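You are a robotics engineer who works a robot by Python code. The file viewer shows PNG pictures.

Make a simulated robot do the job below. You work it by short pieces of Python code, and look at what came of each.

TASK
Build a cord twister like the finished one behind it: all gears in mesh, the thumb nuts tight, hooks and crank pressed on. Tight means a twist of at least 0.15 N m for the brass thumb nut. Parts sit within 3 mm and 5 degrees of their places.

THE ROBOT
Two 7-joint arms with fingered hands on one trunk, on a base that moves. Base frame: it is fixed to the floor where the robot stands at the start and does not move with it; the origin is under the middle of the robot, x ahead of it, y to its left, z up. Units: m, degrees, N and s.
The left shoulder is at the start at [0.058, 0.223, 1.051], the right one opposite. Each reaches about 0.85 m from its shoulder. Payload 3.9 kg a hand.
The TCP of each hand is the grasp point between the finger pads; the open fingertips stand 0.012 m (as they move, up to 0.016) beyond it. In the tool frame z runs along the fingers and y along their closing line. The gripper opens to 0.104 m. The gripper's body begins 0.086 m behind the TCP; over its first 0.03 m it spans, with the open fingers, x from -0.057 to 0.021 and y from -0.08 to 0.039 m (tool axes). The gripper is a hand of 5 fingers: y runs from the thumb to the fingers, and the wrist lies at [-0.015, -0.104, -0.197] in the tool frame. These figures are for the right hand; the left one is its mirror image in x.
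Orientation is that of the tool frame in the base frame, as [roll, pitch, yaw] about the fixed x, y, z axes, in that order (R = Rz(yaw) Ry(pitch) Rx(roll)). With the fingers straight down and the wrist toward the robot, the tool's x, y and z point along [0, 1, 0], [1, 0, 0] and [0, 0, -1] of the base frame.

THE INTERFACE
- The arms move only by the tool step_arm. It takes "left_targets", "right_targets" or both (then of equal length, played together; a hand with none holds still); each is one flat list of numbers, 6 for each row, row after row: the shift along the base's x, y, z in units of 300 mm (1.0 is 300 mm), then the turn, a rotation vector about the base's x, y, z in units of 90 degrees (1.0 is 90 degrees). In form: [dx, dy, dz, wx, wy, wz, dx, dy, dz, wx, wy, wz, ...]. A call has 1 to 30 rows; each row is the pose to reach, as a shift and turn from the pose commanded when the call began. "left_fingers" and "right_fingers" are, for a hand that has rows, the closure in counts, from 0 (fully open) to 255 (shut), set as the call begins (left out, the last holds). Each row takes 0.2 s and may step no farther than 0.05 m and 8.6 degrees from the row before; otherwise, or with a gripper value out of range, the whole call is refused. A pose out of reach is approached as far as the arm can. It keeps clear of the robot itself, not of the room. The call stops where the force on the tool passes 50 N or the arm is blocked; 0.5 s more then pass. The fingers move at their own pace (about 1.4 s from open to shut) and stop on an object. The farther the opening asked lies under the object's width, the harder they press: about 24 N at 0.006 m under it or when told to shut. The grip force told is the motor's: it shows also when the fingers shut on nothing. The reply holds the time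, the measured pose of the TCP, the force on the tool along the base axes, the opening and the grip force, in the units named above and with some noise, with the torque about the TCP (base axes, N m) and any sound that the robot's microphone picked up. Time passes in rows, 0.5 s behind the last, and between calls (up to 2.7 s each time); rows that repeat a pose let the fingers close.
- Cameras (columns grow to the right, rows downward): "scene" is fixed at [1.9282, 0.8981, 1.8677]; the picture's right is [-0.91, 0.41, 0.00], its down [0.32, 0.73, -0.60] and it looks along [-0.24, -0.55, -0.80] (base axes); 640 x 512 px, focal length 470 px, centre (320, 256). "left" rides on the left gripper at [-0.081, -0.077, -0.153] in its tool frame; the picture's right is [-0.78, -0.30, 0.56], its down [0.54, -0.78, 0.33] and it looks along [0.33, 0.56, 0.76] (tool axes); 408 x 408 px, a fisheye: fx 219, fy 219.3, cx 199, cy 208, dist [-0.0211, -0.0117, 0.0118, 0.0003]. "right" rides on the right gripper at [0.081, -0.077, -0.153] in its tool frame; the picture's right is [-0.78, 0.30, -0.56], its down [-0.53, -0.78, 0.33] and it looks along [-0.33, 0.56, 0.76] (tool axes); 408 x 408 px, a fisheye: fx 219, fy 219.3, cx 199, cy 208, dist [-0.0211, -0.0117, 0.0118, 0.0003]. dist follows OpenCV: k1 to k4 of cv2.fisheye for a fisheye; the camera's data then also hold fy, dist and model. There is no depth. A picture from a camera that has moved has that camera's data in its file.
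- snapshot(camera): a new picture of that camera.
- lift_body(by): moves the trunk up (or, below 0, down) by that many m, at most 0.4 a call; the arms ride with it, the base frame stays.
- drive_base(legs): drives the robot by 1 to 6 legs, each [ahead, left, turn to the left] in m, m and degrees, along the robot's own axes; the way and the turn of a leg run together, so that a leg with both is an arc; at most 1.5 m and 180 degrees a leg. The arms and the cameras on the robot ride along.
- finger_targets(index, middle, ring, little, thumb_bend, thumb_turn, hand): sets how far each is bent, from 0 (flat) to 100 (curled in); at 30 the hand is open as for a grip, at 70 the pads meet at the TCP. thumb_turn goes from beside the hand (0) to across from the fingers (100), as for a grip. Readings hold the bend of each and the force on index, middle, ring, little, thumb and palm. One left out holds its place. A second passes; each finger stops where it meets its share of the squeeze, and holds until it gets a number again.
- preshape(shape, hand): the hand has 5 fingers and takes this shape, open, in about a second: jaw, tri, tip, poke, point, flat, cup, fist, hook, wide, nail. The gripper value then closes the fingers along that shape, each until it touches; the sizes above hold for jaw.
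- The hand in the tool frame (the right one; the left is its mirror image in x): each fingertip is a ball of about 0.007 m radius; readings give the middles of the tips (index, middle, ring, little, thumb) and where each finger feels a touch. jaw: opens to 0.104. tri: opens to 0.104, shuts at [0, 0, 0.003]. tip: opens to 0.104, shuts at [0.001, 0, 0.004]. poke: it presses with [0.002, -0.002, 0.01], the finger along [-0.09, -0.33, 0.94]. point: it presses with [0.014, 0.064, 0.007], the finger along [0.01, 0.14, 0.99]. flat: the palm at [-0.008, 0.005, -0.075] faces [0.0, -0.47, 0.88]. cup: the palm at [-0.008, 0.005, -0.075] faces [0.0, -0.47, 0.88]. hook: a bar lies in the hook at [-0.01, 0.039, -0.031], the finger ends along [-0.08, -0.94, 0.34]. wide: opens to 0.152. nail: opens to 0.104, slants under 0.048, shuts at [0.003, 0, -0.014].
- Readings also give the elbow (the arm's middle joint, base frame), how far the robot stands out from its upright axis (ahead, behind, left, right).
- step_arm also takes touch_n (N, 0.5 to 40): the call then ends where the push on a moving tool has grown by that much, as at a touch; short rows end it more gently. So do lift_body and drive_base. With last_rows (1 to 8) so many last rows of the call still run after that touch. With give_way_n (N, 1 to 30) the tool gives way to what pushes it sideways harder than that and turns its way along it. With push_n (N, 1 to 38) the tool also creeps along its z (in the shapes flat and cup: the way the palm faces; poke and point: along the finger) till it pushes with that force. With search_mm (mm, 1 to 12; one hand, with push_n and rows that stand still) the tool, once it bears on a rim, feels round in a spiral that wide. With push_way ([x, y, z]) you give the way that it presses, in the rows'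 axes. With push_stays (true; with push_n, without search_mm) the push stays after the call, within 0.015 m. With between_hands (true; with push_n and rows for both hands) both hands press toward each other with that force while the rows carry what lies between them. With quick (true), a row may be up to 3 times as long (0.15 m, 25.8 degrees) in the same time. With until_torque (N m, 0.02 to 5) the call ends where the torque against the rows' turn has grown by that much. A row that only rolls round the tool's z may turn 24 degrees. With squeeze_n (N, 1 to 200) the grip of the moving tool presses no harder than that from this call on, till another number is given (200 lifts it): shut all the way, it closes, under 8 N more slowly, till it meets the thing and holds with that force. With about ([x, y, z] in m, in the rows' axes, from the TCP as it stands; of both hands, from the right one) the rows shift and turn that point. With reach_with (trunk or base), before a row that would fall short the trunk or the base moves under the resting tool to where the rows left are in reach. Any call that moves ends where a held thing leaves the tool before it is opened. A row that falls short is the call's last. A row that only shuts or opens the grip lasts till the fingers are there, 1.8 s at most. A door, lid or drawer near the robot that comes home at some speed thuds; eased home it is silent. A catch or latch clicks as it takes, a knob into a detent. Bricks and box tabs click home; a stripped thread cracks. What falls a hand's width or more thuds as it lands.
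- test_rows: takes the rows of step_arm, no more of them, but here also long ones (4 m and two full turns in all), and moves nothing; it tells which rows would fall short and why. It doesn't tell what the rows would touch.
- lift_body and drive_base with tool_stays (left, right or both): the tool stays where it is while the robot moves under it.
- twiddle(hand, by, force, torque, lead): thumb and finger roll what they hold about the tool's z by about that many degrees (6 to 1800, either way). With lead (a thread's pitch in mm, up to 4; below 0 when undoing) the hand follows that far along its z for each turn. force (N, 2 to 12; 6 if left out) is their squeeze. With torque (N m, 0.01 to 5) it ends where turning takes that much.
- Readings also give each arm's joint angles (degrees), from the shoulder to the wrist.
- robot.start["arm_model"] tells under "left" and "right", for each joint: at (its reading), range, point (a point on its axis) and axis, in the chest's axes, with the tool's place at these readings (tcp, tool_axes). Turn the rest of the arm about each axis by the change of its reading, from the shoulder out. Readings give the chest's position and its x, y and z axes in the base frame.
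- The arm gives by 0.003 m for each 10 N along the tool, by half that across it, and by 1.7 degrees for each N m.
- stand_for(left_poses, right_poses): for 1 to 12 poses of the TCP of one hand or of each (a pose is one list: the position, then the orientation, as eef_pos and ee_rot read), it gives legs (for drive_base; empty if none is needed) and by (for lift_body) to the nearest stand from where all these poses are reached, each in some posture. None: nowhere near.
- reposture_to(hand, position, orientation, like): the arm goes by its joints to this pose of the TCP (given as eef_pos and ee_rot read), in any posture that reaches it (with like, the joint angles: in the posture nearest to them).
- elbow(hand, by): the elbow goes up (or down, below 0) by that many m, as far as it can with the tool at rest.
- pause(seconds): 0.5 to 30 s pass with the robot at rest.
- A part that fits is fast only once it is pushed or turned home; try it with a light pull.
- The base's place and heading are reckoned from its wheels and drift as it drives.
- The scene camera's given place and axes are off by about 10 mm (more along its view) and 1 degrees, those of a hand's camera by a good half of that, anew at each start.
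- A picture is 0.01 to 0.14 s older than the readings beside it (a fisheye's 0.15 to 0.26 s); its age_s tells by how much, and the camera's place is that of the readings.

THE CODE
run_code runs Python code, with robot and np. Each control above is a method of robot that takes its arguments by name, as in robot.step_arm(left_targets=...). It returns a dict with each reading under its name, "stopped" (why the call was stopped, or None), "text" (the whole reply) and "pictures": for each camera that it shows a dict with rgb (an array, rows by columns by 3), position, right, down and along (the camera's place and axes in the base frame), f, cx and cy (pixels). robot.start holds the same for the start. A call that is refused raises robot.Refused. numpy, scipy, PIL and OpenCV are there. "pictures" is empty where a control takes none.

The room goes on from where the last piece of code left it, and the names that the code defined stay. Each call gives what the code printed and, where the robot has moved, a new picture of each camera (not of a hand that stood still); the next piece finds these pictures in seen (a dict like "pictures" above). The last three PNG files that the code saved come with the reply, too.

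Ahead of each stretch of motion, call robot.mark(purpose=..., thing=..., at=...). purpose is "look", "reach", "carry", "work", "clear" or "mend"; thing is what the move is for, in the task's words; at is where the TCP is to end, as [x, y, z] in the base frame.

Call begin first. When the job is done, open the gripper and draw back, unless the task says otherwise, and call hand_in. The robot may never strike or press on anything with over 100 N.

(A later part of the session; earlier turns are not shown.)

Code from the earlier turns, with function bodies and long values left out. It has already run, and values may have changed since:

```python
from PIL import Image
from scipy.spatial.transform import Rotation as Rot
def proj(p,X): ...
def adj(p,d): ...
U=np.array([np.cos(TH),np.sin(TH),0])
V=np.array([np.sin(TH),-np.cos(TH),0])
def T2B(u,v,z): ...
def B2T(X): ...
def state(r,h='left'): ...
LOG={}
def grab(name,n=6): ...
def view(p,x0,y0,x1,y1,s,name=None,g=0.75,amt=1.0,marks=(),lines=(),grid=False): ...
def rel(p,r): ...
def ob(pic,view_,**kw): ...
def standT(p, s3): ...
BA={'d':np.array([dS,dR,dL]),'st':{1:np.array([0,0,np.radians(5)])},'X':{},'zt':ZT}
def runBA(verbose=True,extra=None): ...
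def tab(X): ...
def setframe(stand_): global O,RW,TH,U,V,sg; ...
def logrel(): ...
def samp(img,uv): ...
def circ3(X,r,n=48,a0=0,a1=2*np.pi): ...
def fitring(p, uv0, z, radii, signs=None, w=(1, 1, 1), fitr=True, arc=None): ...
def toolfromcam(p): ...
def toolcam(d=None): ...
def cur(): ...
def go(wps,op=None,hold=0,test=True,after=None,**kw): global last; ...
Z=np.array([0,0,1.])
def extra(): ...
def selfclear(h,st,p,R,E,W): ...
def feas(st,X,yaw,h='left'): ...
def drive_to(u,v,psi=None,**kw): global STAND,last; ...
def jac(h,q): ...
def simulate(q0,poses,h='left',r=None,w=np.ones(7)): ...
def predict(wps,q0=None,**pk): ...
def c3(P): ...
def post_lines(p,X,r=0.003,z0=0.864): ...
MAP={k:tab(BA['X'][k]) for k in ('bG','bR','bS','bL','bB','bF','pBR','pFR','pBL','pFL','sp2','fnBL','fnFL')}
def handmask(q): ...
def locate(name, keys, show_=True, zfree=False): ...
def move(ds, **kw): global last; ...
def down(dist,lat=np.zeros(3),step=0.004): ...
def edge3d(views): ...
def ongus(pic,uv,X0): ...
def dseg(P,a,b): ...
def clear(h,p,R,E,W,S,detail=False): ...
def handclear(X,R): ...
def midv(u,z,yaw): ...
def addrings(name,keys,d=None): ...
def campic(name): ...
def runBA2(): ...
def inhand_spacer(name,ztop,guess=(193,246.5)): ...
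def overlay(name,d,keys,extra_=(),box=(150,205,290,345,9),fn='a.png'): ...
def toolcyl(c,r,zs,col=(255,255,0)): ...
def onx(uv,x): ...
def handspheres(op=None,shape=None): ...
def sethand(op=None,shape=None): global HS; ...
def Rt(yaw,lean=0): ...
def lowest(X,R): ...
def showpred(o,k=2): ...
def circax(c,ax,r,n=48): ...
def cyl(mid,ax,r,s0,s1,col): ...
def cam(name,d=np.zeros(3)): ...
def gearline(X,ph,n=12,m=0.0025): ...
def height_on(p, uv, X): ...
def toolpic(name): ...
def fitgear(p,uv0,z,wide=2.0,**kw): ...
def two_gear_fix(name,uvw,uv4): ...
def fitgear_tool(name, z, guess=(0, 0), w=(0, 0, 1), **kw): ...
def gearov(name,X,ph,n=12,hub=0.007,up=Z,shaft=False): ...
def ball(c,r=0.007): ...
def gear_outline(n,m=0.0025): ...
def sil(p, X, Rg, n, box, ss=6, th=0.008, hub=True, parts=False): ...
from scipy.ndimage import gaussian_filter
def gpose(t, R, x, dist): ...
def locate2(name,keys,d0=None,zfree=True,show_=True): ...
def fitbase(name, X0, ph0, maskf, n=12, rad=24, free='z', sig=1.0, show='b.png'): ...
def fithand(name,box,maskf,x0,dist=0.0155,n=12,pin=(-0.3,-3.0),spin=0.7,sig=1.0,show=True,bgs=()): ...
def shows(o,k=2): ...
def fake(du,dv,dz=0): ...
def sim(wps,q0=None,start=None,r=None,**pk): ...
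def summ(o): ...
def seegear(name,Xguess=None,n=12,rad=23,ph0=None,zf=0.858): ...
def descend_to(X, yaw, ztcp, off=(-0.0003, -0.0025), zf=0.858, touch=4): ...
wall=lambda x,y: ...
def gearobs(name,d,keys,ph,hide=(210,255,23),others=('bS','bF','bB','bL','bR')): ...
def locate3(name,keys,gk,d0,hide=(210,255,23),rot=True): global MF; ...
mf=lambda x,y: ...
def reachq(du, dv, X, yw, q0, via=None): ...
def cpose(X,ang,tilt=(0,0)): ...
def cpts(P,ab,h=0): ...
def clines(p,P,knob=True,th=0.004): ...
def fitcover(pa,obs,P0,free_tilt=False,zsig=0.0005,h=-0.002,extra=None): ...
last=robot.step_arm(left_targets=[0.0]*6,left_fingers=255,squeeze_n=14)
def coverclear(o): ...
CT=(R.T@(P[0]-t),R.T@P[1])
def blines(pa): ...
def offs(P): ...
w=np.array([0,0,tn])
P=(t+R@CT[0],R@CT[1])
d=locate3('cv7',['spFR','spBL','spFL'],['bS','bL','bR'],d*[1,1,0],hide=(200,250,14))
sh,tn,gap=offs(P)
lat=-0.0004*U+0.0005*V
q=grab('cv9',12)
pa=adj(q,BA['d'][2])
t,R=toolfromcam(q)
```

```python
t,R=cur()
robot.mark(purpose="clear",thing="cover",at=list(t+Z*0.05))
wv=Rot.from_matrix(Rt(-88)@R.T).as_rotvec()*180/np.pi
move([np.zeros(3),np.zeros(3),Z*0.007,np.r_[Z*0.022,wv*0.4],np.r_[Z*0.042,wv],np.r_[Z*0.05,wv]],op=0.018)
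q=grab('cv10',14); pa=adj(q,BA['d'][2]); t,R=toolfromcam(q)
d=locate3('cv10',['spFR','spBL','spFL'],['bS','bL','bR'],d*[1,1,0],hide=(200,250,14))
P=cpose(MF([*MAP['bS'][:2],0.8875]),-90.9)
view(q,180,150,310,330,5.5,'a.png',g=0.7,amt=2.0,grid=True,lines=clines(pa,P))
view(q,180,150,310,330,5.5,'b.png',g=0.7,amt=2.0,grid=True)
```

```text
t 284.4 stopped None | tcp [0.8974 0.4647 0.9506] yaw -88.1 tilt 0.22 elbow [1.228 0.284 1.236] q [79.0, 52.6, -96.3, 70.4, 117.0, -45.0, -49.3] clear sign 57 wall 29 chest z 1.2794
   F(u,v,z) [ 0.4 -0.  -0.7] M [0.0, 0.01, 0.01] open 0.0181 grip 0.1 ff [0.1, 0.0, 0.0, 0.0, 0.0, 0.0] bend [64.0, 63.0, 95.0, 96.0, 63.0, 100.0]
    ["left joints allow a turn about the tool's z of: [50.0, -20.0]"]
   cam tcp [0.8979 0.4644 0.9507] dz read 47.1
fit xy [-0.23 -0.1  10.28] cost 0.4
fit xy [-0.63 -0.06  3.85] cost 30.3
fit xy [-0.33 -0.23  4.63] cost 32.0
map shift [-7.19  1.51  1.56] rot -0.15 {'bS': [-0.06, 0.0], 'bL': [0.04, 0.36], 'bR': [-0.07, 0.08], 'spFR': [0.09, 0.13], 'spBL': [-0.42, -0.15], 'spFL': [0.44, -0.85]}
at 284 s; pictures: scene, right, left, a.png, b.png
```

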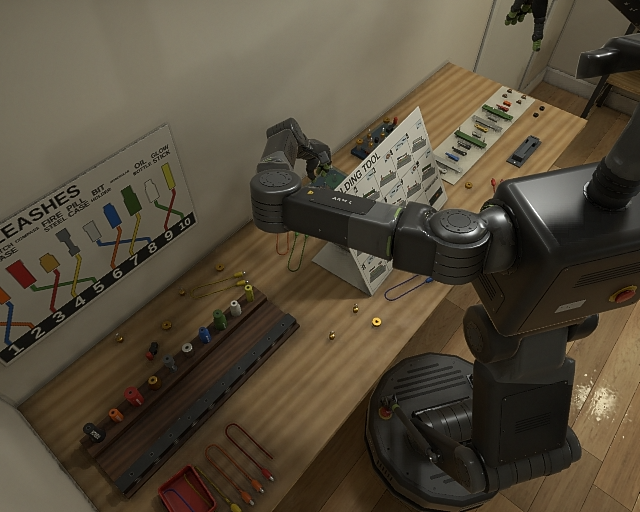

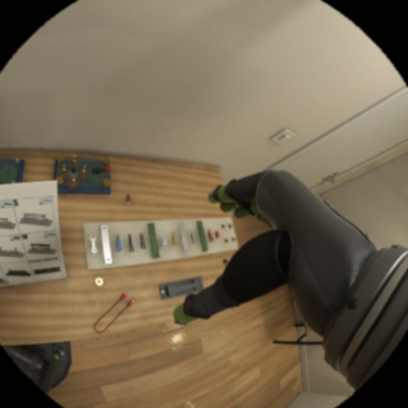

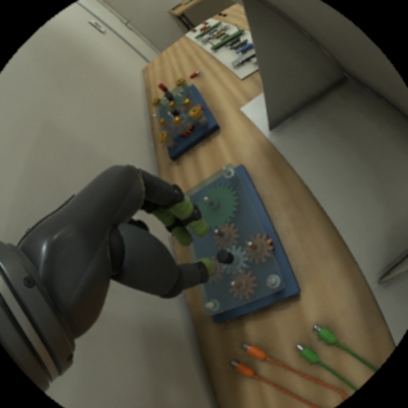

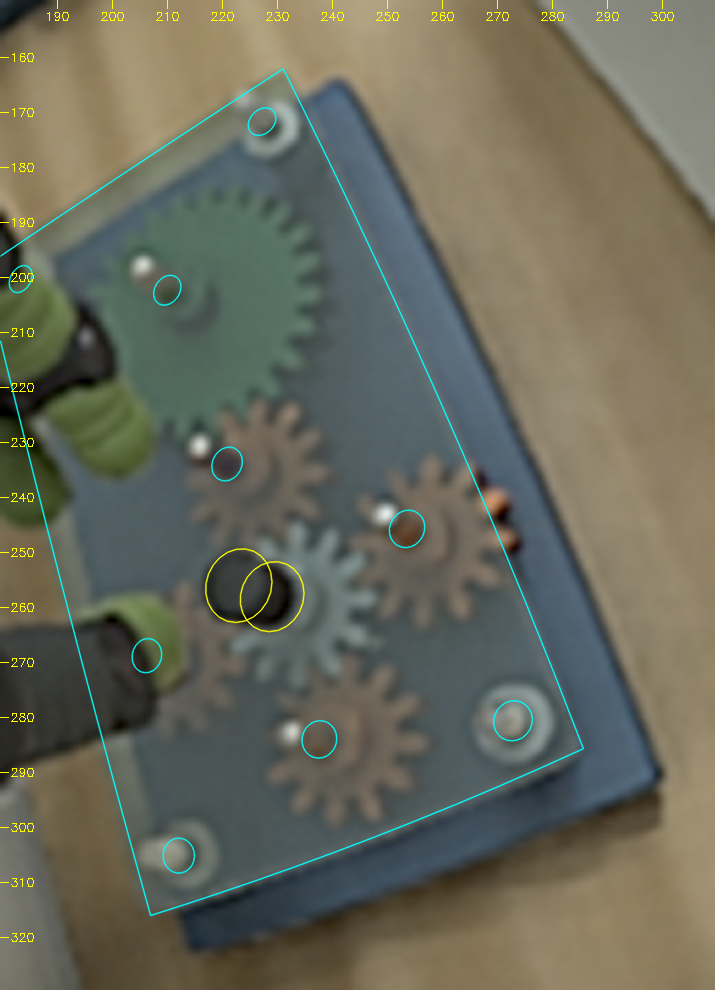

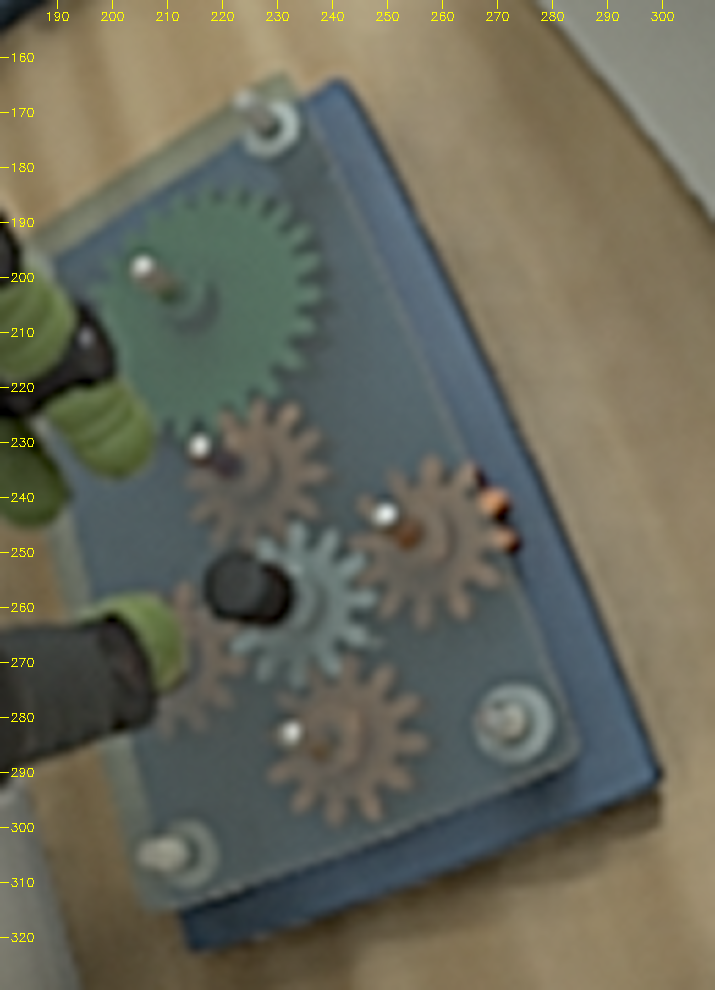

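```python
sethand(0.026,'tip'); here=B2T(np.r_[last['robot x, y, heading'][:2],0]); print(here)
for yaw in range(-120,61,15):
    print(yaw,[np.round(np.array(handclear(T2B(*X),Rt(yaw)))*1e3).tolist() for X in ((0.9455,0.4983,0.9),(0.8015,0.496,0.9),(0.9466,0.4263,0.9),(0.9466,0.4263,0.93),(0.8027,0.4241,0.9),(0.8027,0.4241,0.93))])
t,R=cur()
for du,dv in ((0,0),(0,0.04),(-0.05,0.04),(0.05,0.04)):
  r_=fake(du,dv); s0=t+du*U+dv*V
  for nm,N,Pp in (('n3',(1.26,0.50),(0.9455,0.4983)),('n4',(1.46,0.468),(0.8015,0.496))):
    for yw in (-15,5):
        o1=sim([(T2B(1.12,0.46,0.96),Rt(-60)),(T2B(*N,0.92),Rt(yw)),(T2B(*N,0.862),Rt(yw))],start=(s0,R),r=r_)
        o2=sim([(T2B(*N,0.94),Rt(yw)),(T2B(1.1,0.495,0.94),Rt(yw)),(T2B(*Pp,0.935),Rt(yw)),(T2B(*Pp,0.9),Rt(yw)),(T2B(*Pp,0.9),Rt(yw-35))],q0=o1[-1][0],start=(T2B(*N,0.862),Rt(yw)),r=r_)
        print(du,dv,nm,yw,summ(o1),'|',summ(o2))
```

```text
[ 0.9724 -0.1688  0.    ]
-120 [[160.0, -58.0], [137.0, -56.0], [94.0, 14.0], [83.0, 14.0], [70.0, 16.0], [71.0, 16.0]]
-105 [[133.0, -35.0], [121.0, -32.0], [68.0, 37.0], [55.0, 37.0], [57.0, 39.0], [43.0, 39.0]]
-90 [[109.0, -8.0], [98.0, -6.0], [46.0, 64.0], [31.0, 64.0], [35.0, 66.0], [20.0, 66.0]]
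-75 [[91.0, -3.0], [80.0, -1.0], [29.0, 69.0], [14.0, 69.0], [18.0, 71.0], [3.0, 71.0]]
-60 [[80.0, -2.0], [68.0, 0.0], [17.0, 70.0], [2.0, 70.0], [6.0, 72.0], [-9.0, 72.0]]
-45 [[75.0, 2.0], [63.0, 4.0], [12.0, 74.0], [-3.0, 74.0], [1.0, 76.0], [-14.0, 76.0]]
-30 [[71.0, 9.0], [59.0, 11.0], [2.0, 81.0], [-1.0, 81.0], [-10.0, 83.0], [-12.0, 83.0]]
-15 [[56.0, 13.0], [43.0, 16.0], [-13.0, 85.0], [-15.0, 85.0], [-24.0, 87.0], [-27.0, 87.0]]
0 [[47.0, 10.0], [34.0, 13.0], [-21.0, 82.0], [-24.0, 82.0], [-32.0, 84.0], [-34.0, 84.0]]
15 [[45.0, 10.0], [32.0, 12.0], [-23.0, 82.0], [-26.0, 82.0], [-34.0, 84.0], [-35.0, 84.0]]
30 [[49.0, 12.0], [37.0, 14.0], [-19.0, 84.0], [-21.0, 84.0], [-30.0, 86.0], [-32.0, 86.0]]
45 [[61.0, 16.0], [48.0, 18.0], [-8.0, 88.0], [-11.0, 88.0], [-20.0, 90.0], [-22.0, 90.0]]
60 [[78.0, 2.0], [65.0, 4.0], [8.0, 74.0], [6.0, 74.0], [-4.0, 76.0], [-6.0, 76.0]]
0 0 n3 -15 sign 43 wall 12 self 312 err 0.000 lim 35 endq [  70   86 -112   80   64  -14   42] | sign 37 wall 0 self 305 err 0.000 lim 36 endq [  80   57 -108   77   80  -26   15]
0 0 n3 5 sign 42 wall 8 self 312 err 0.000 lim 35 endq [  71   84 -112   85   40  -30   83] | sign 30 wall 8 self 296 err 0.000 lim 36 endq [  79   56 -108   83   51  -37   58]
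0 0 n4 -15 sign 42 wall 32 self 312 err 0.091 lim 0 endq [ 106   96 -147   57  164  -23  -71] | sign 2 wall 3 self 256 err 0.000 lim 4 endq [ 69  36 -87  61  68 -38  18]
0 0 n4 5 sign 42 wall 32 self 312 err 0.000 lim 15 endq [  80   95 -132   66  124   -7   -7] | sign 9 wall 11 self 247 err 0.000 lim 27 endq [ 74  34 -96  65  52 -45  56]
0 0.04 n3 -15 sign 53 wall -4 self 306 err 0.000 lim 28 endq [  75   91 -119   90   44  -16   61] | sign 51 wall 0 self 294 err 0.000 lim 30 endq [  85   59 -117   88   65  -25   34]
0 0.04 n3 5 sign 53 wall -4 self 306 err 0.000 lim 28 endq [  76   89 -119   95   31  -33   91] | sign 44 wall 8 self 287 err 0.000 lim 30 endq [  82   58 -113   93   43  -39   70]
0 0.04 n4 -15 sign 53 wall -4 self 307 err 0.000 lim 2 endq [ 108  108 -145   66  137  -23  -52] | sign 21 wall 3 self 262 err 0.000 lim 12 endq [ 72  39 -93  73  60 -39  33]
0 0.04 n4 5 sign 53 wall -4 self 307 err 0.000 lim 20 endq [  74  102 -127   76   87   -5   28] | sign 31 wall 11 self 255 err 0.000 lim 25 endq [  80   35 -109   76   49  -45   71]
-0.05 0.04 n3 -15 sign 50 wall -5 self 312 err 0.000 lim 33 endq [  68   94 -114   85   65   -9   38] | sign 45 wall 0 self 301 err 0.000 lim 36 endq [  81   67 -111   91   69  -25   24]
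-0.05 0.04 n3 5 sign 50 wall -5 self 312 err 0.000 lim 27 endq [  76   93 -120   91   34  -26   85] | sign 42 wall 8 self 293 err 0.000 lim 30 endq [  81   66 -112   96   43  -37   66]
-0.05 0.04 n4 -15 sign 49 wall -5 self 313 err 0.086 lim 0 endq [ 118  108 -147   53  147  -32  -66] | sign 10 wall 3 self 271 err 0.000 lim 4 endq [ 67  47 -87  80  58 -40  30]
-0.05 0.04 n4 5 sign 50 wall -5 self 312 err 0.000 lim 4 endq [  97  105 -143   65  133  -12  -26] | sign 2 wall 11 self 263 err 0.000 lim 16 endq [ 67  45 -88  83  42 -52  61]
0.05 0.04 n3 -15 sign 58 wall -3 self 295 err 0.000 lim 30 endq [  75   87 -117   94   36  -23   72] | sign 55 wall 0 self 289 err 0.000 lim 31 endq [  84   52 -115   84   63  -27   39]
0.05 0.04 n3 5 sign 58 wall -3 self 294 err 0.000 lim 32 endq [  74   84 -115   97   30  -40   95] | sign 44 wall 8 self 281 err 0.000 lim 33 endq [  81   50 -110   88   45  -42   71]
0.05 0.04 n4 -15 sign 58 wall -3 self 295 err 0.000 lim 7 endq [ 100  106 -140   77  122  -15  -32] | sign 35 wall 3 self 247 err 0.000 lim 17 endq [  77   30 -102   63   66  -35   35]
0.05 0.04 n4 5 sign 58 wall -3 self 295 err 0.000 lim 13 endq [  91  105 -134   85   50  -16   58] | sign 28 wall 11 self 236 err 0.000 lim 21 endq [  82   26 -111   66   54  -44   70]
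at 284 s; pictures: none, as the robot has not moved
```

```python
DM=d*[1,1,0]
robot.mark(purpose="reach",thing="brass thumb nut",at=list(T2B(1.26,0.50,0.862)))
last=robot.preshape(shape='tip',hand='left'); sethand(0.036,'tip')
wps=[(T2B(1.12,0.455,0.96),Rt(-62)),(T2B(1.255,0.488,0.912),Rt(-15))]
print(summ(sim(wps))); go(wps,op=0.036,step=0.045,blend=0.05)
q=grab('n30',12); pa=adj(q,BA['d'][2]); t,R=toolfromcam(q)
view(q,0,0,408,408,2.4,'b.png')
view(q,180,210,270,300,11,'a.png',g=0.7,amt=1.2,grid=True)
```

```text
sign 40 wall 19 self 312 err 0.000 lim 40 endq [  74   93 -107   89   65  -23   37]
t 288.5 stopped None | tcp [1.2546 0.4895 0.9137] yaw -15.1 tilt 0.28 elbow [1.412 0.165 1.276] q [70.2, 92.9, -102.6, 89.7, 66.3, -23.9, 36.8] clear sign 133 wall 17 chest z 1.2786
   F(u,v,z) [ 0.1 -0.3 -0.6] M [0.0, -0.04, 0.0] open 0.0361 grip 0.1 ff [0.1, 0.0, 0.0, 0.1, 0.0, 0.0] bend [56.0, 93.0, 95.0, 96.0, 56.0, 100.0]
    ["left joints allow a turn about the tool's z of: [0.0, -170.0]"]
   cam tcp [1.2564 0.4887 0.9123] yaw -15.0 z axis [-0.0045 -0.0027 -1.    ]
at 288 s; pictures: scene, left, b.png, a.png
```

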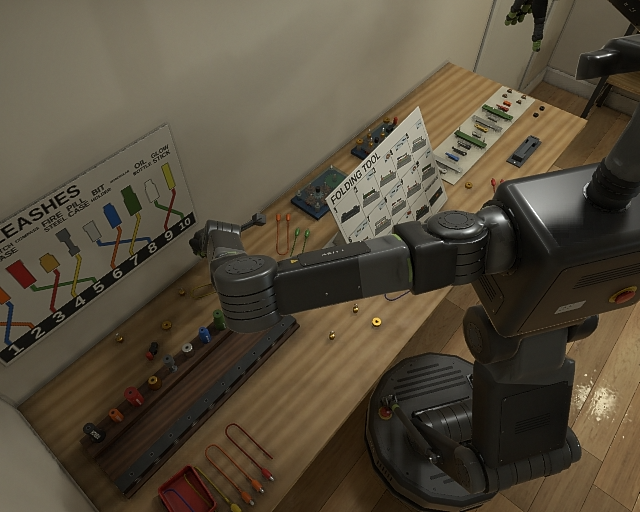

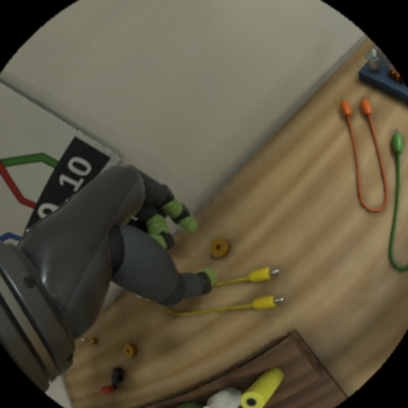

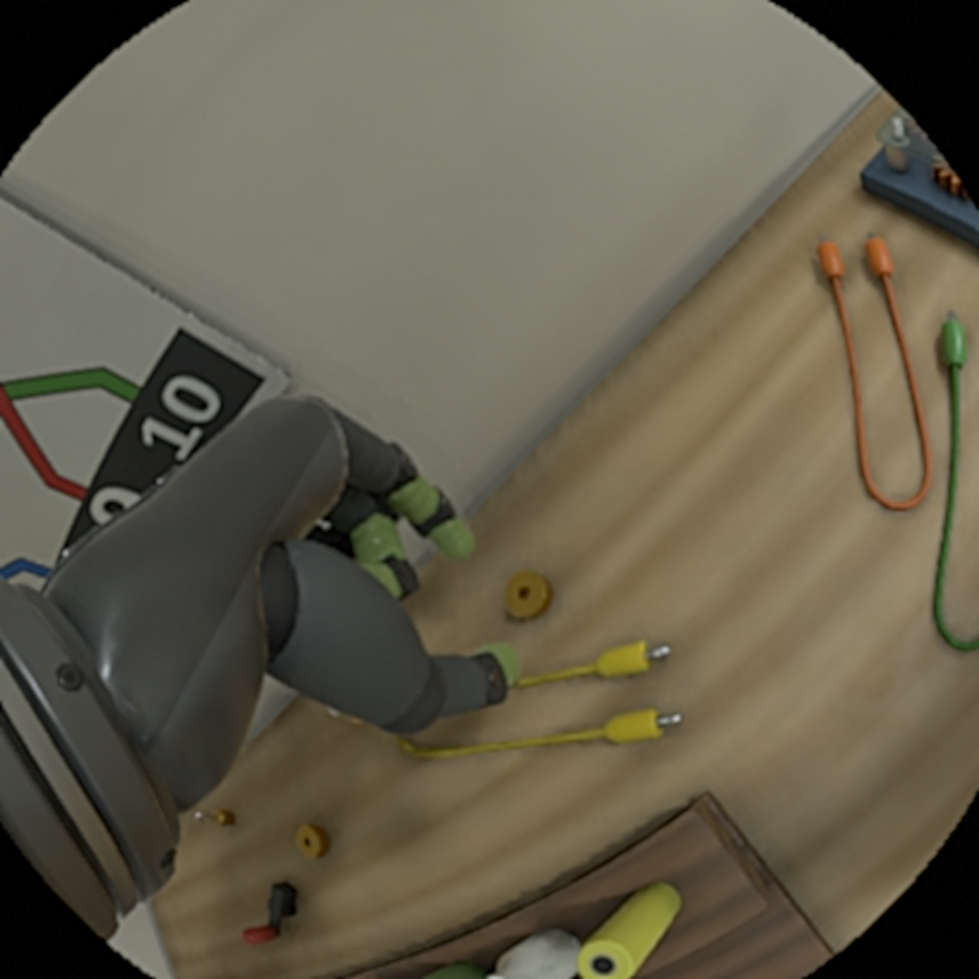

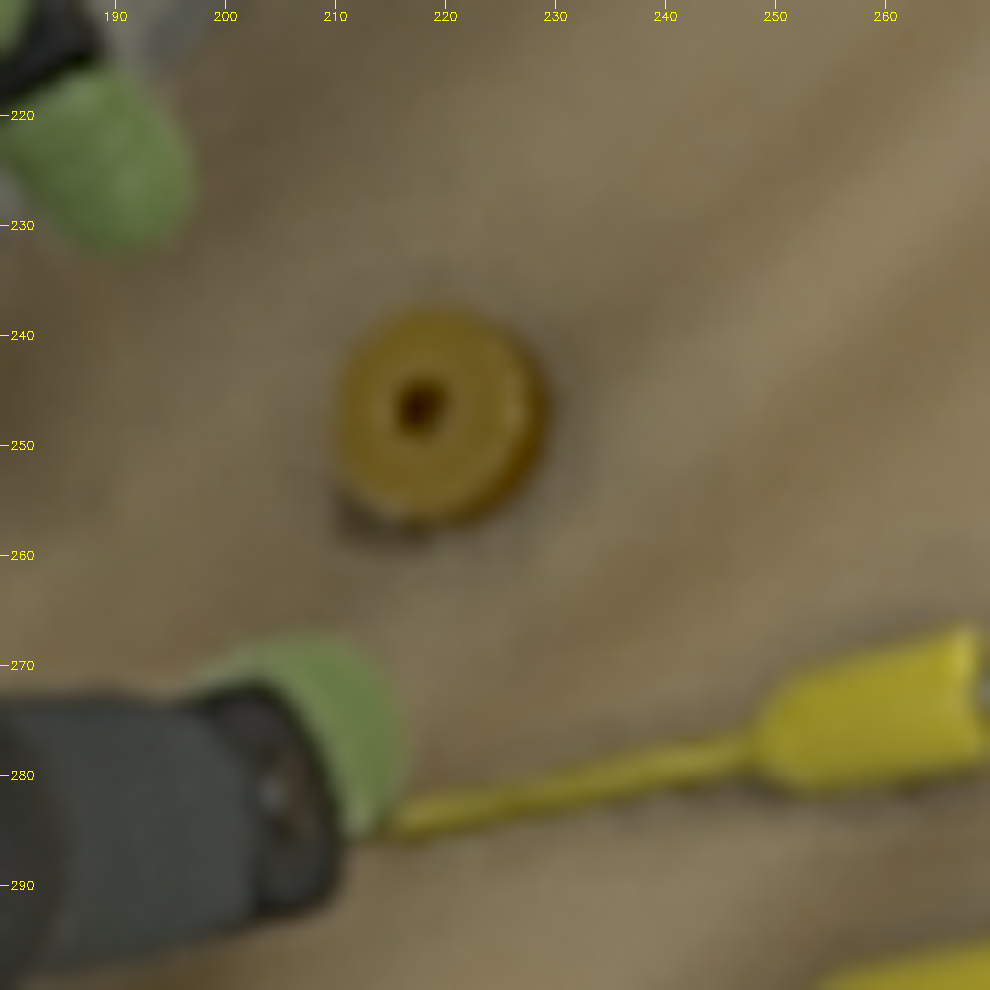

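```python
def crop(name,X,rad=14,s=11,hs=(),r=0.011,g=0.7):
    q=LOG[name]; pa=adj(q,BA['d'][2]); c=np.round(proj(pa,X)).astype(int); c=np.clip(c,rad,408-rad)
    dv=X-pa['position']; print(name,c,'dist %.3f elev %.0f'%(np.linalg.norm(dv),np.degrees(np.arcsin(-dv[2]/np.linalg.norm(dv)))))
    return view(q,c[0]-rad,c[1]-rad,c[0]+rad,c[1]+rad,s,None,g=g,amt=1.5,lines=[proj(pa,circ3(np.r_[X[:2],z_],r)) for z_ in hs])
ims=[crop('s42',T2B(1.1242,0.0897,0.856),16,10),crop('e2',T2B(1.1242,0.0897,0.856),16,10),crop('n30',T2B(1.46,0.472,0.856),16,10),crop('f1',T2B(1.256,0.505,0.856),16,10),crop('g1d',T2B(0.559,0.151,0.856),16,10),crop('f4',T2B(*MAP['fnFL'])-Z*0.005,16,10)]
Image.fromarray(np.vstack([np.hstack(ims[:3]),np.hstack(ims[3:])])).save('a.png')
```

```text
s42 [223 189] dist 0.203 elev 51
e2 [375 114] dist 0.235 elev 46
n30 [128 353] dist 0.343 elev 37
f1 [138 362] dist 0.272 elev 38
g1d [134 185] dist 0.324 elev 32
f4 [380  73] dist 0.253 elev 36
at 288 s; pictures: a.png
```

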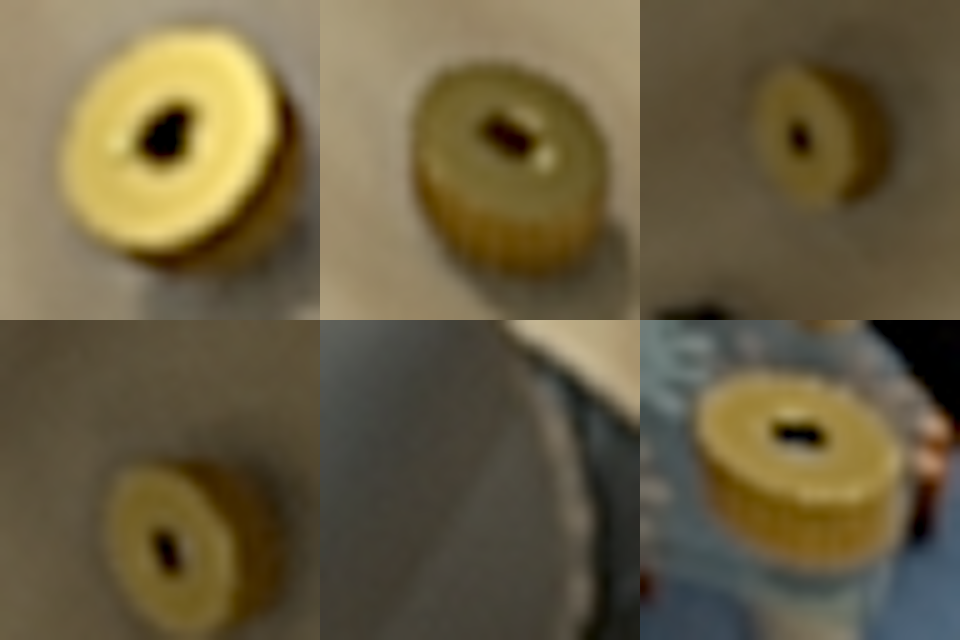

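```python
q=LOG['n30']; pa=adj(q,BA['d'][2]); t,R=toolfromcam(q)
zt=0.860+t[2]-(t[2]+q['tcp'][2])/2
uv,X,rr=fitring(pa,np.array([218,246.7]),zt,[0.0025],[1],w=(1,1,0),fitr=False); print(uv,B2T(X),np.round(R.T@(X-t)*1e3,1))
L=[proj(pa,circ3(X,0.011)),proj(pa,circ3(X-Z*0.01,0.011))]
W1=[proj(pa,np.array([T2B(u_,v_,0.85) for u_ in np.linspace(1.05,1.35,20)])) for v_ in (0.555,0.565)]
view(q,180,120,300,280,6,'a.png',g=0.7,amt=1.2,grid=True,lines=L+W1)
for op in (0.022,0.03,0.036):
    sethand(op,'tip'); print(op,[(y_,round(handclear(T2B(1.257,0.505,0.862),Rt(y_))[1]*1e3)) for y_ in (-40,-30,-20,-10,0,20,40)])
```

```text
[217.7142 246.5383] [1.2548 0.504  0.8593] [ 2.6 15.4 52.9]
0.022 [(-40, -3), (-30, 2), (-20, 6), (-10, 7), (0, 6), (20, 5), (40, 9)]
0.03 [(-40, -3), (-30, 2), (-20, 6), (-10, 3), (0, 2), (20, 1), (40, 6)]
0.036 [(-40, -3), (-30, 2), (-20, 3), (-10, 0), (0, -1), (20, -1), (40, 4)]
at 288 s; pictures: a.png
```

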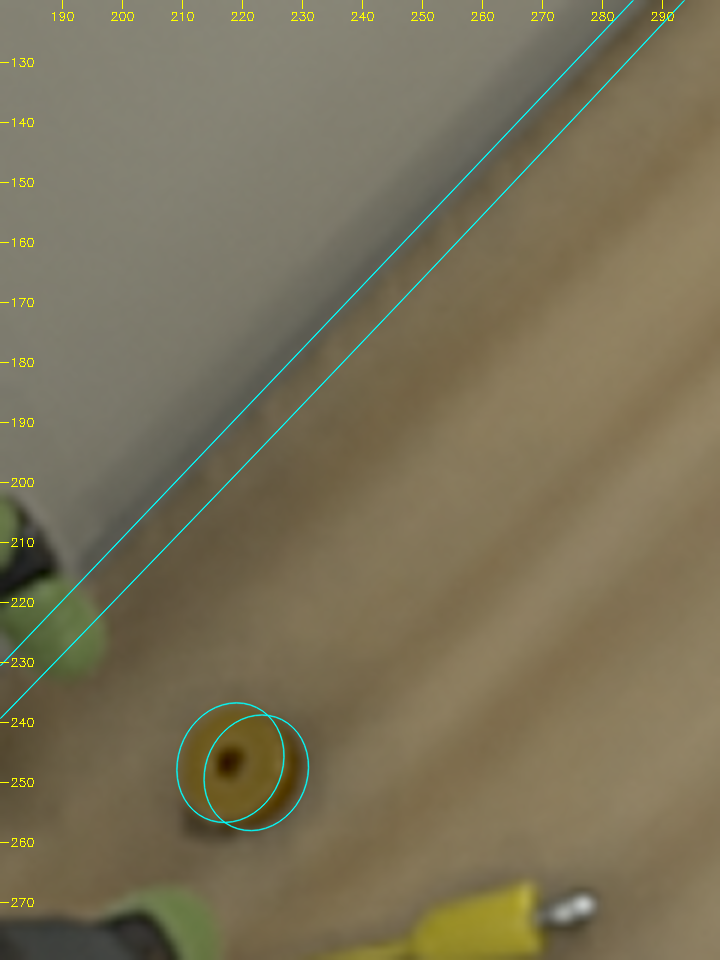

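```python
def descend_to(X,yaw,ztcp,off=(-0.0003,-0.0025),zf=0.858,touch=4,op=None,R2=None):
    t,R=cur(); R2=Rt(yaw) if R2 is None else R2; tg=X-R2@np.array([off[0],off[1],0]); lat=tg-t; lat[2]=0; dz=t[2]-X[2]-(ztcp-zf); w=Rot.from_matrix(R2@R.T).as_rotvec()*180/np.pi
    if np.linalg.norm(w[:2])<1: w[:2]=0
    fr=[(0.7,0.2),(1,0.48),(1,0.76),(1,0.94),(1,1)]
    kw={} if op is None else {'op':op}
    return move([np.r_[lat*a-Z*dz*b,w*a] for a,b in fr],touch_n=touch,**kw)
def seenut(name,uv0=None,ztop=0.860,off=(0,-0.001),ztool=None):
    q=grab(name,10); pa=adj(q,BA['d'][2]); t,R=toolfromcam(q); zt=ztop+t[2]-(t[2]+q['tcp'][2])/2 if ztool is None else t[2]-ztool
    if uv0 is None: uv0=proj(pa,t+R@np.array([off[0],off[1],t[2]-zt]))
    g=gaussian_filter(q['rgbf'].sum(2),1.0); x0,y0=int(uv0[0])-5,int(uv0[1])-5; w_=g[y0:y0+11,x0:x0+11]; iy,ix=np.unravel_index(w_.argmin(),w_.shape)
    uv,X,rr=fitring(pa,np.array([x0+ix,y0+iy],float),zt,[0.0025],[1],w=(1,1,0),fitr=False); gt=R.T@(X-t); print('nut',np.round(uv,1),B2T(X),'tool',np.round(gt*1e3,1))
    c=np.round(uv).astype(int); view(q,c[0]-35,c[1]-35,c[0]+45,c[1]+45,12,'a.png',g=0.6,amt=1.2,grid=True,lines=[proj(pa,circ3(X,0.0108)),proj(pa,circ3(X-Z*0.01,0.0108))]); return X,gt
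descend_to(X,-15,0.865,off=(0.0,-0.001),zf=0.860,op=0.032,touch=3); sethand(0.032)
X,gt=seenut('n31')
```

```text
t 291.1 stopped None | tcp [1.2537 0.5059 0.8642] yaw -15.1 tilt 0.22 elbow [1.389 0.193 1.258] q [65.0, 85.3, -105.1, 80.0, 66.1, -16.2, 39.4] clear sign 161 wall 1 chest z 1.2786
   F(u,v,z) [-0.7  0.3 -0.3] M [-0.01, 0.0, 0.01] open 0.0326 grip 0.1 ff [0.0, 0.1, 0.1, 0.0, 0.0, 0.1] bend [57.0, 93.0, 95.0, 96.0, 57.0, 100.0]
    ["left joints allow a turn about the tool's z of: [0.0, 0.0]"]
   cam tcp [1.2536 0.5045 0.8637] dz read -49.5
nut [199.8 250.6] [1.253  0.5025 0.8598] tool [-1.1 -1.7  4. ]
at 291 s; pictures: scene, left, a.png
```

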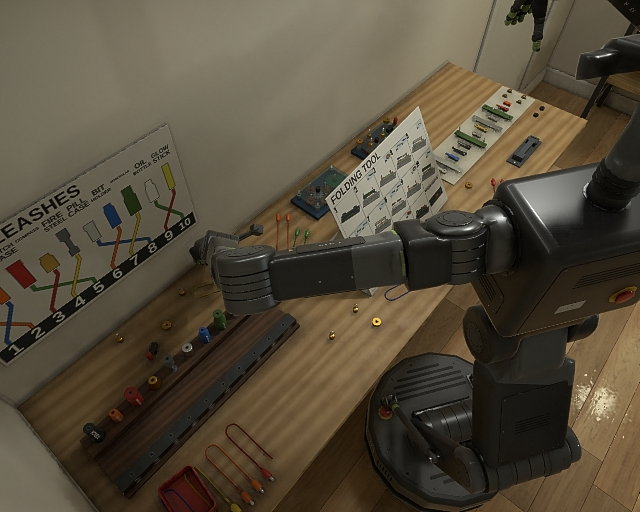

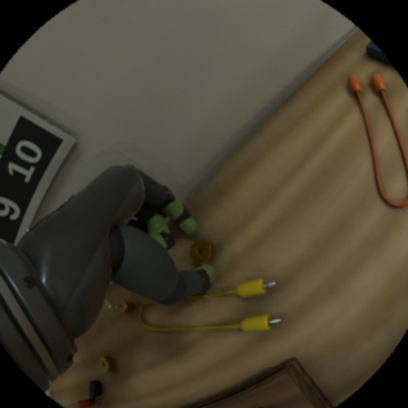

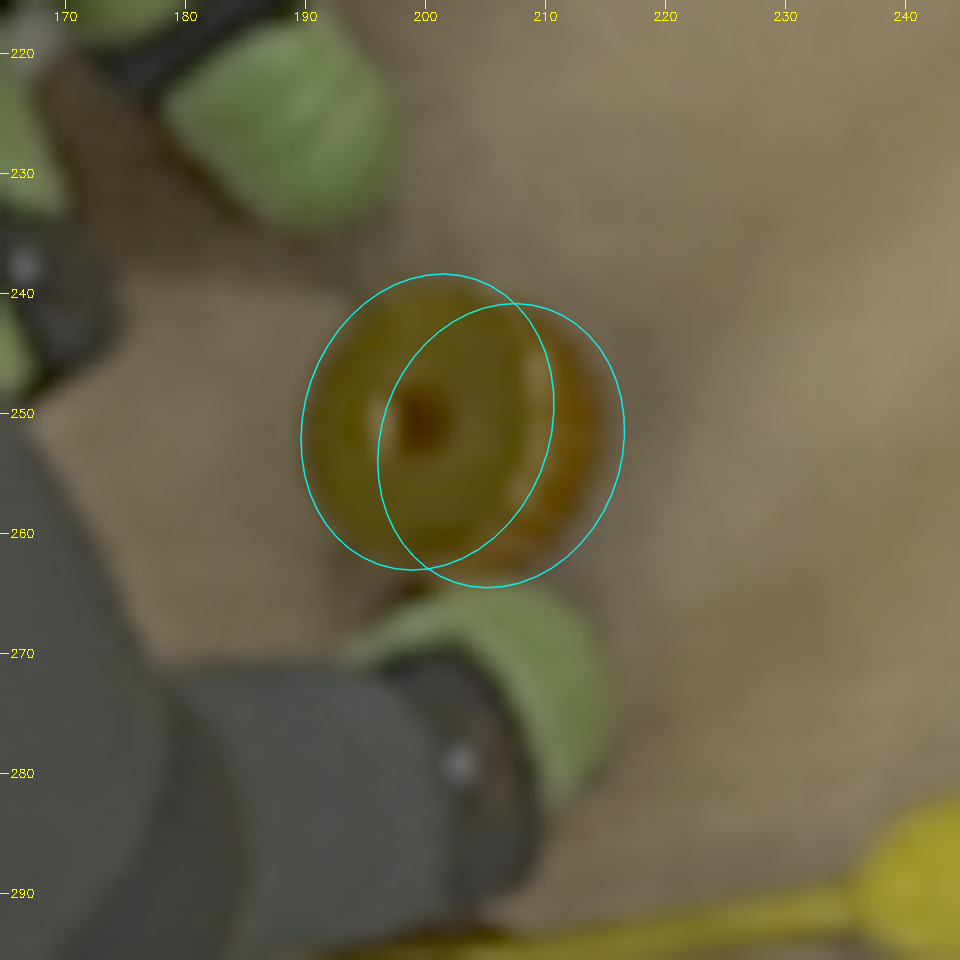

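```python
t,R=cur()
lat=R@np.array([-0.0005,-0.0003,0]); lat[2]=0
move([lat]*4,push_n=1.5)
X,gt=seenut('n32',ztool=0.0013)
```

```text
t 292.1 stopped None | tcp [1.2523 0.5051 0.8636] yaw -15.1 tilt 0.22 elbow [1.389 0.191 1.254] q [64.7, 85.3, -105.1, 80.1, 65.2, -16.0, 40.5] clear sign 160 wall 3 chest z 1.2786
   F(u,v,z) [ 0.7 -0.5 -0.3] M [-0.01, 0.02, 0.02] open 0.0326 grip 0.0 ff [0.0, 0.0, 0.1, 0.1, 0.0, 0.1] bend [57.0, 93.0, 95.0, 96.0, 57.0, 100.0]
    ["left joints allow a turn about the tool's z of: [0.0, 0.0]", 'left_mean force: [0.16, -0.11, -0.18]']
   cam tcp [1.2527 0.5044 0.8617] dz read -0.6
nut [196.8 249.7] [1.253  0.5035 0.8604] tool [-0.  -0.9  1.3]
at 292 s; pictures: scene, a.png
```

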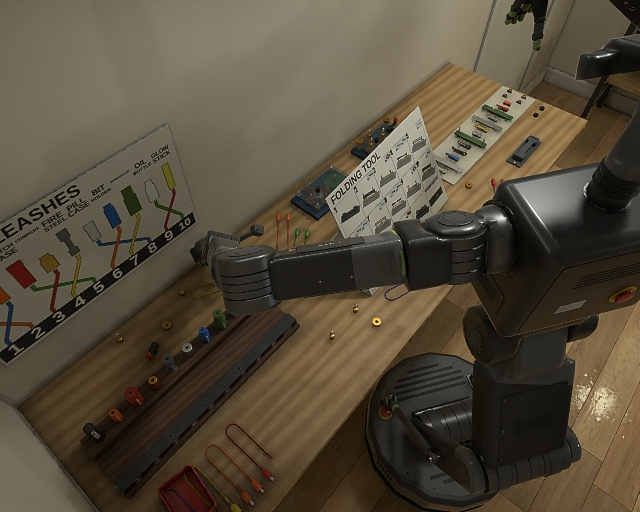

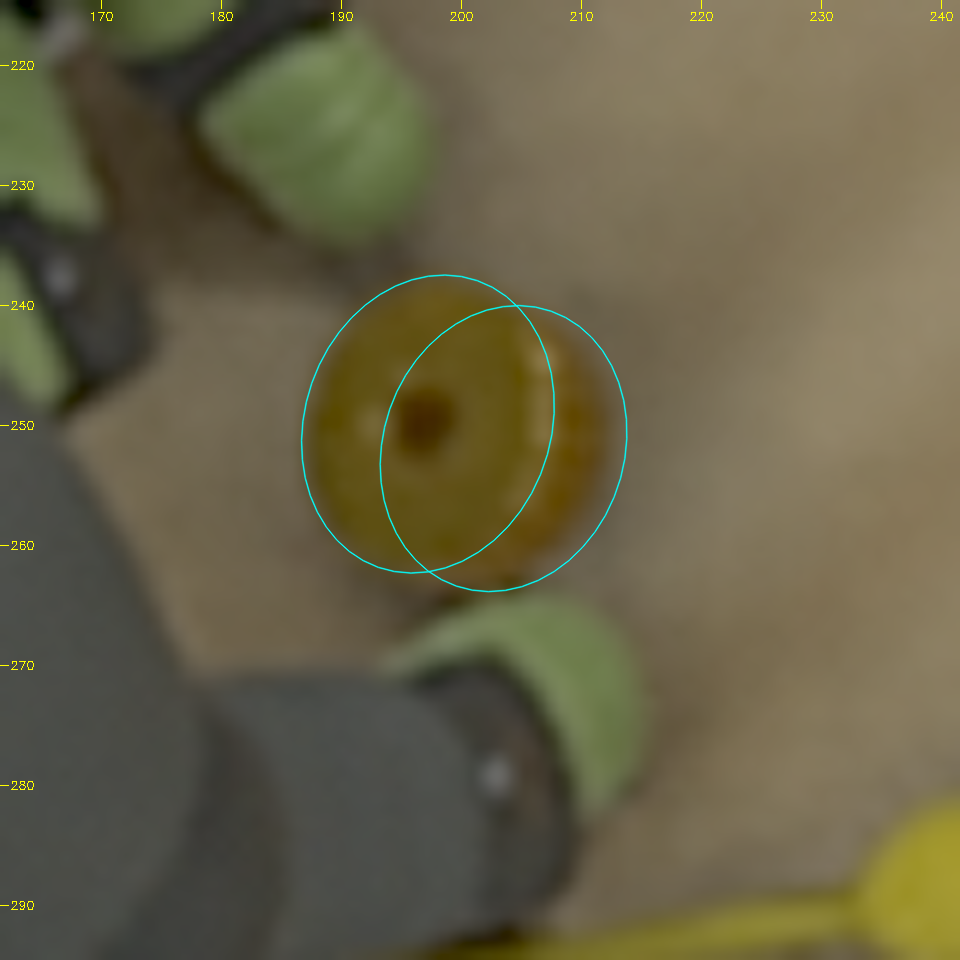

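```python
move([np.zeros(3)]*4,push_n=1.5)
X,gt=seenut('n33',ztool=0.0013)
if abs(gt[0])<0.0015 and abs(gt[1]+0.001)<0.0025:
    last=robot.step_arm(left_targets=[0.0]*6*5,left_fingers=255,squeeze_n=5,push_n=1); state(last); print(last['left_fingertips'])
    X,gt=seenut('n34',ztool=0.0013)
```

```text
t 293.1 stopped None | tcp [1.2528 0.506  0.862 ] yaw -15.1 tilt 0.14 elbow [1.387 0.193 1.254] q [64.5, 85.2, -105.0, 80.0, 65.0, -15.7, 40.7] clear sign 161 wall 3 chest z 1.2786
   F(u,v,z) [-0.3  0.4  1.7] M [-0.02, 0.02, -0.01] open 0.0325 grip 0.1 ff [1.3, 0.1, 0.0, 0.1, 0.0, 0.1] bend [56.0, 93.0, 95.0, 96.0, 57.0, 100.0]
    ["left joints allow a turn about the tool's z of: [0.0, 0.0]", 'left_mean force: [0.53, -0.48, 1.8]', 'left_touch: [[-0.0035, 0.0262, 0.0109], -, -, -, -]']
   cam tcp [1.254  0.5039 0.8612] dz read -1.6
nut [197.  249.8] [1.2541 0.5028 0.8599] tool [-0.1 -1.1  1.3]
t 295.2 stopped None | tcp [1.2528 0.5064 0.8621] yaw -15.1 tilt 0.22 elbow [1.387 0.193 1.254] q [64.6, 85.1, -105.0, 79.9, 65.4, -15.9, 40.3] clear sign 162 wall 2 chest z 1.2786
   F(u,v,z) [-1.1 -0.2  0.7] M [0.0, 0.03, -0.03] open 0.0145 grip 5.2 ff [6.7, 0.0, 0.0, 0.1, 5.5, 0.1] bend [63.0, 99.0, 100.0, 100.0, 64.0, 100.0]
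    ["left joints allow a turn about the tool's z of: [0.0, 0.0]", 'left_mean force: [-0.2, -0.09, 0.33]', 'left_touch: [[0.0001, 0.0112, 0.0058], -, -, -, [-0.0006, -0.01, 0.0032]]']
[[0.0005, 0.0152, 0.0033], [0.0086, -0.0034, -0.0562], [0.0255, -0.0059, -0.0638], [0.036, -0.0061, -0.0687], [-0.0001, -0.0155, 0.0028]]
nut [197.  249.3] [1.2518 0.5044 0.8602] tool [-0.3 -0.7  1.3]
at 295 s; pictures: scene, left, a.png
```

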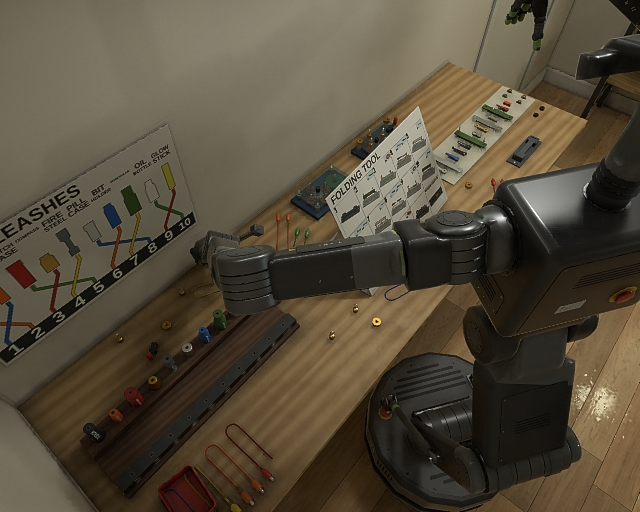

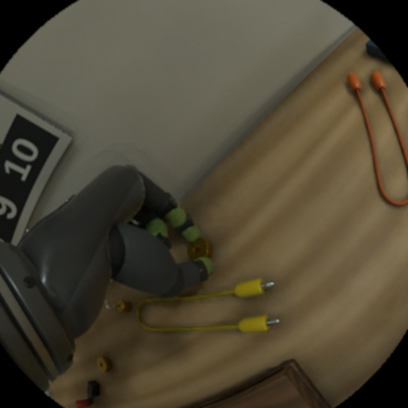

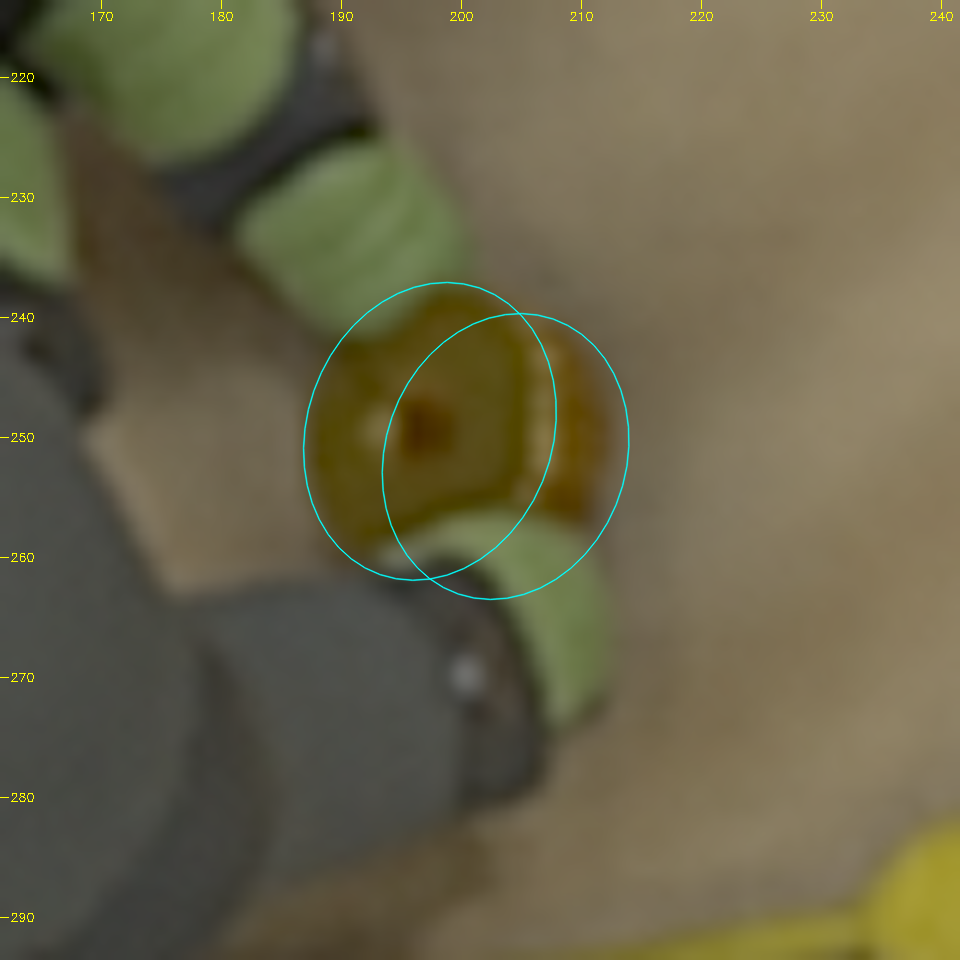

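```python
t,R=cur(); sethand(0.016); R2=Rt(-10)
tg=T2B(*MAP['pBL'][:2],0.928)+DM-R2@np.array([-0.0002,-0.0004,0])
robot.mark(purpose="carry",thing="brass thumb nut",at=list(tg-Z*0.025))
move([Z*0.005,Z*0.013,Z*0.025-V*0.002])
ff=last['left_finger forces']; assert ff[0]>3 and ff[4]>3
wps=[(T2B(1.2,0.498,0.925),R),(T2B(1.02,0.498,0.932),R2),(tg,R2)]
print(summ(sim(wps))); go(wps,step=0.045,blend=0.03)
q=grab('n35',12); pa=adj(q,BA['d'][2]); t,R=toolfromcam(q)
view(q,165,170,335,340,5.5,'a.png',g=0.7,amt=1.5,grid=True)
view(q,175,220,245,290,13,'b.png',g=0.6,amt=1.5,grid=True)
```

```text
t 296.3 stopped None | tcp [1.2537 0.5024 0.8874] yaw -15.1 tilt 0.20 elbow [1.397 0.182 1.266] q [66.6, 88.3, -102.8, 83.8, 67.0, -19.9, 37.3] clear sign 149 wall 10 chest z 1.2786
   F(u,v,z) [ 0.2 -0.  -0.6] M [0.0, 0.01, 0.03] open 0.0145 grip 4.9 ff [5.4, 0.0, 0.0, 0.1, 5.5, 0.1] bend [63.0, 100.0, 100.0, 100.0, 64.0, 100.0]
    ["left joints allow a turn about the tool's z of: [0.0, 0.0]", 'left_touch: [[-0.0002, 0.0102, 0.0032], -, -, -, [-0.0014, -0.0101, 0.0022]]']
   cam tcp [1.252 0.502 0.887] dz read 25.3
sign 39 wall 12 self 300 err 0.000 lim 45 endq [ 74  53 -94  86  44 -58  76]
t 298.5 stopped None | tcp [0.9393 0.5003 0.9285] yaw -10.3 tilt 0.51 elbow [1.235 0.284 1.221] q [74.4, 53.8, -94.6, 86.8, 43.2, -58.4, 76.3] clear sign 40 wall 14 chest z 1.2797
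   F(u,v,z) [ 0.1 -0.7 -0.3] M [0.0, -0.05, 0.04] open 0.0144 grip 4.9 ff [5.5, 0.0, 0.0, 0.1, 5.3, 0.1] bend [63.0, 100.0, 100.0, 100.0, 64.0, 100.0]
    ["left joints allow a turn about the tool's z of: [40.0, -100.0]", 'left_touch: [[0.0001, 0.0097, 0.0042], -, -, -, [-0.0008, -0.0099, 0.0026]]']
   cam tcp [0.9397 0.5008 0.9278] yaw -10.2 z axis [ 0.0021  0.0076 -1.    ]
at 298 s; pictures: scene, left, a.png, b.png
```

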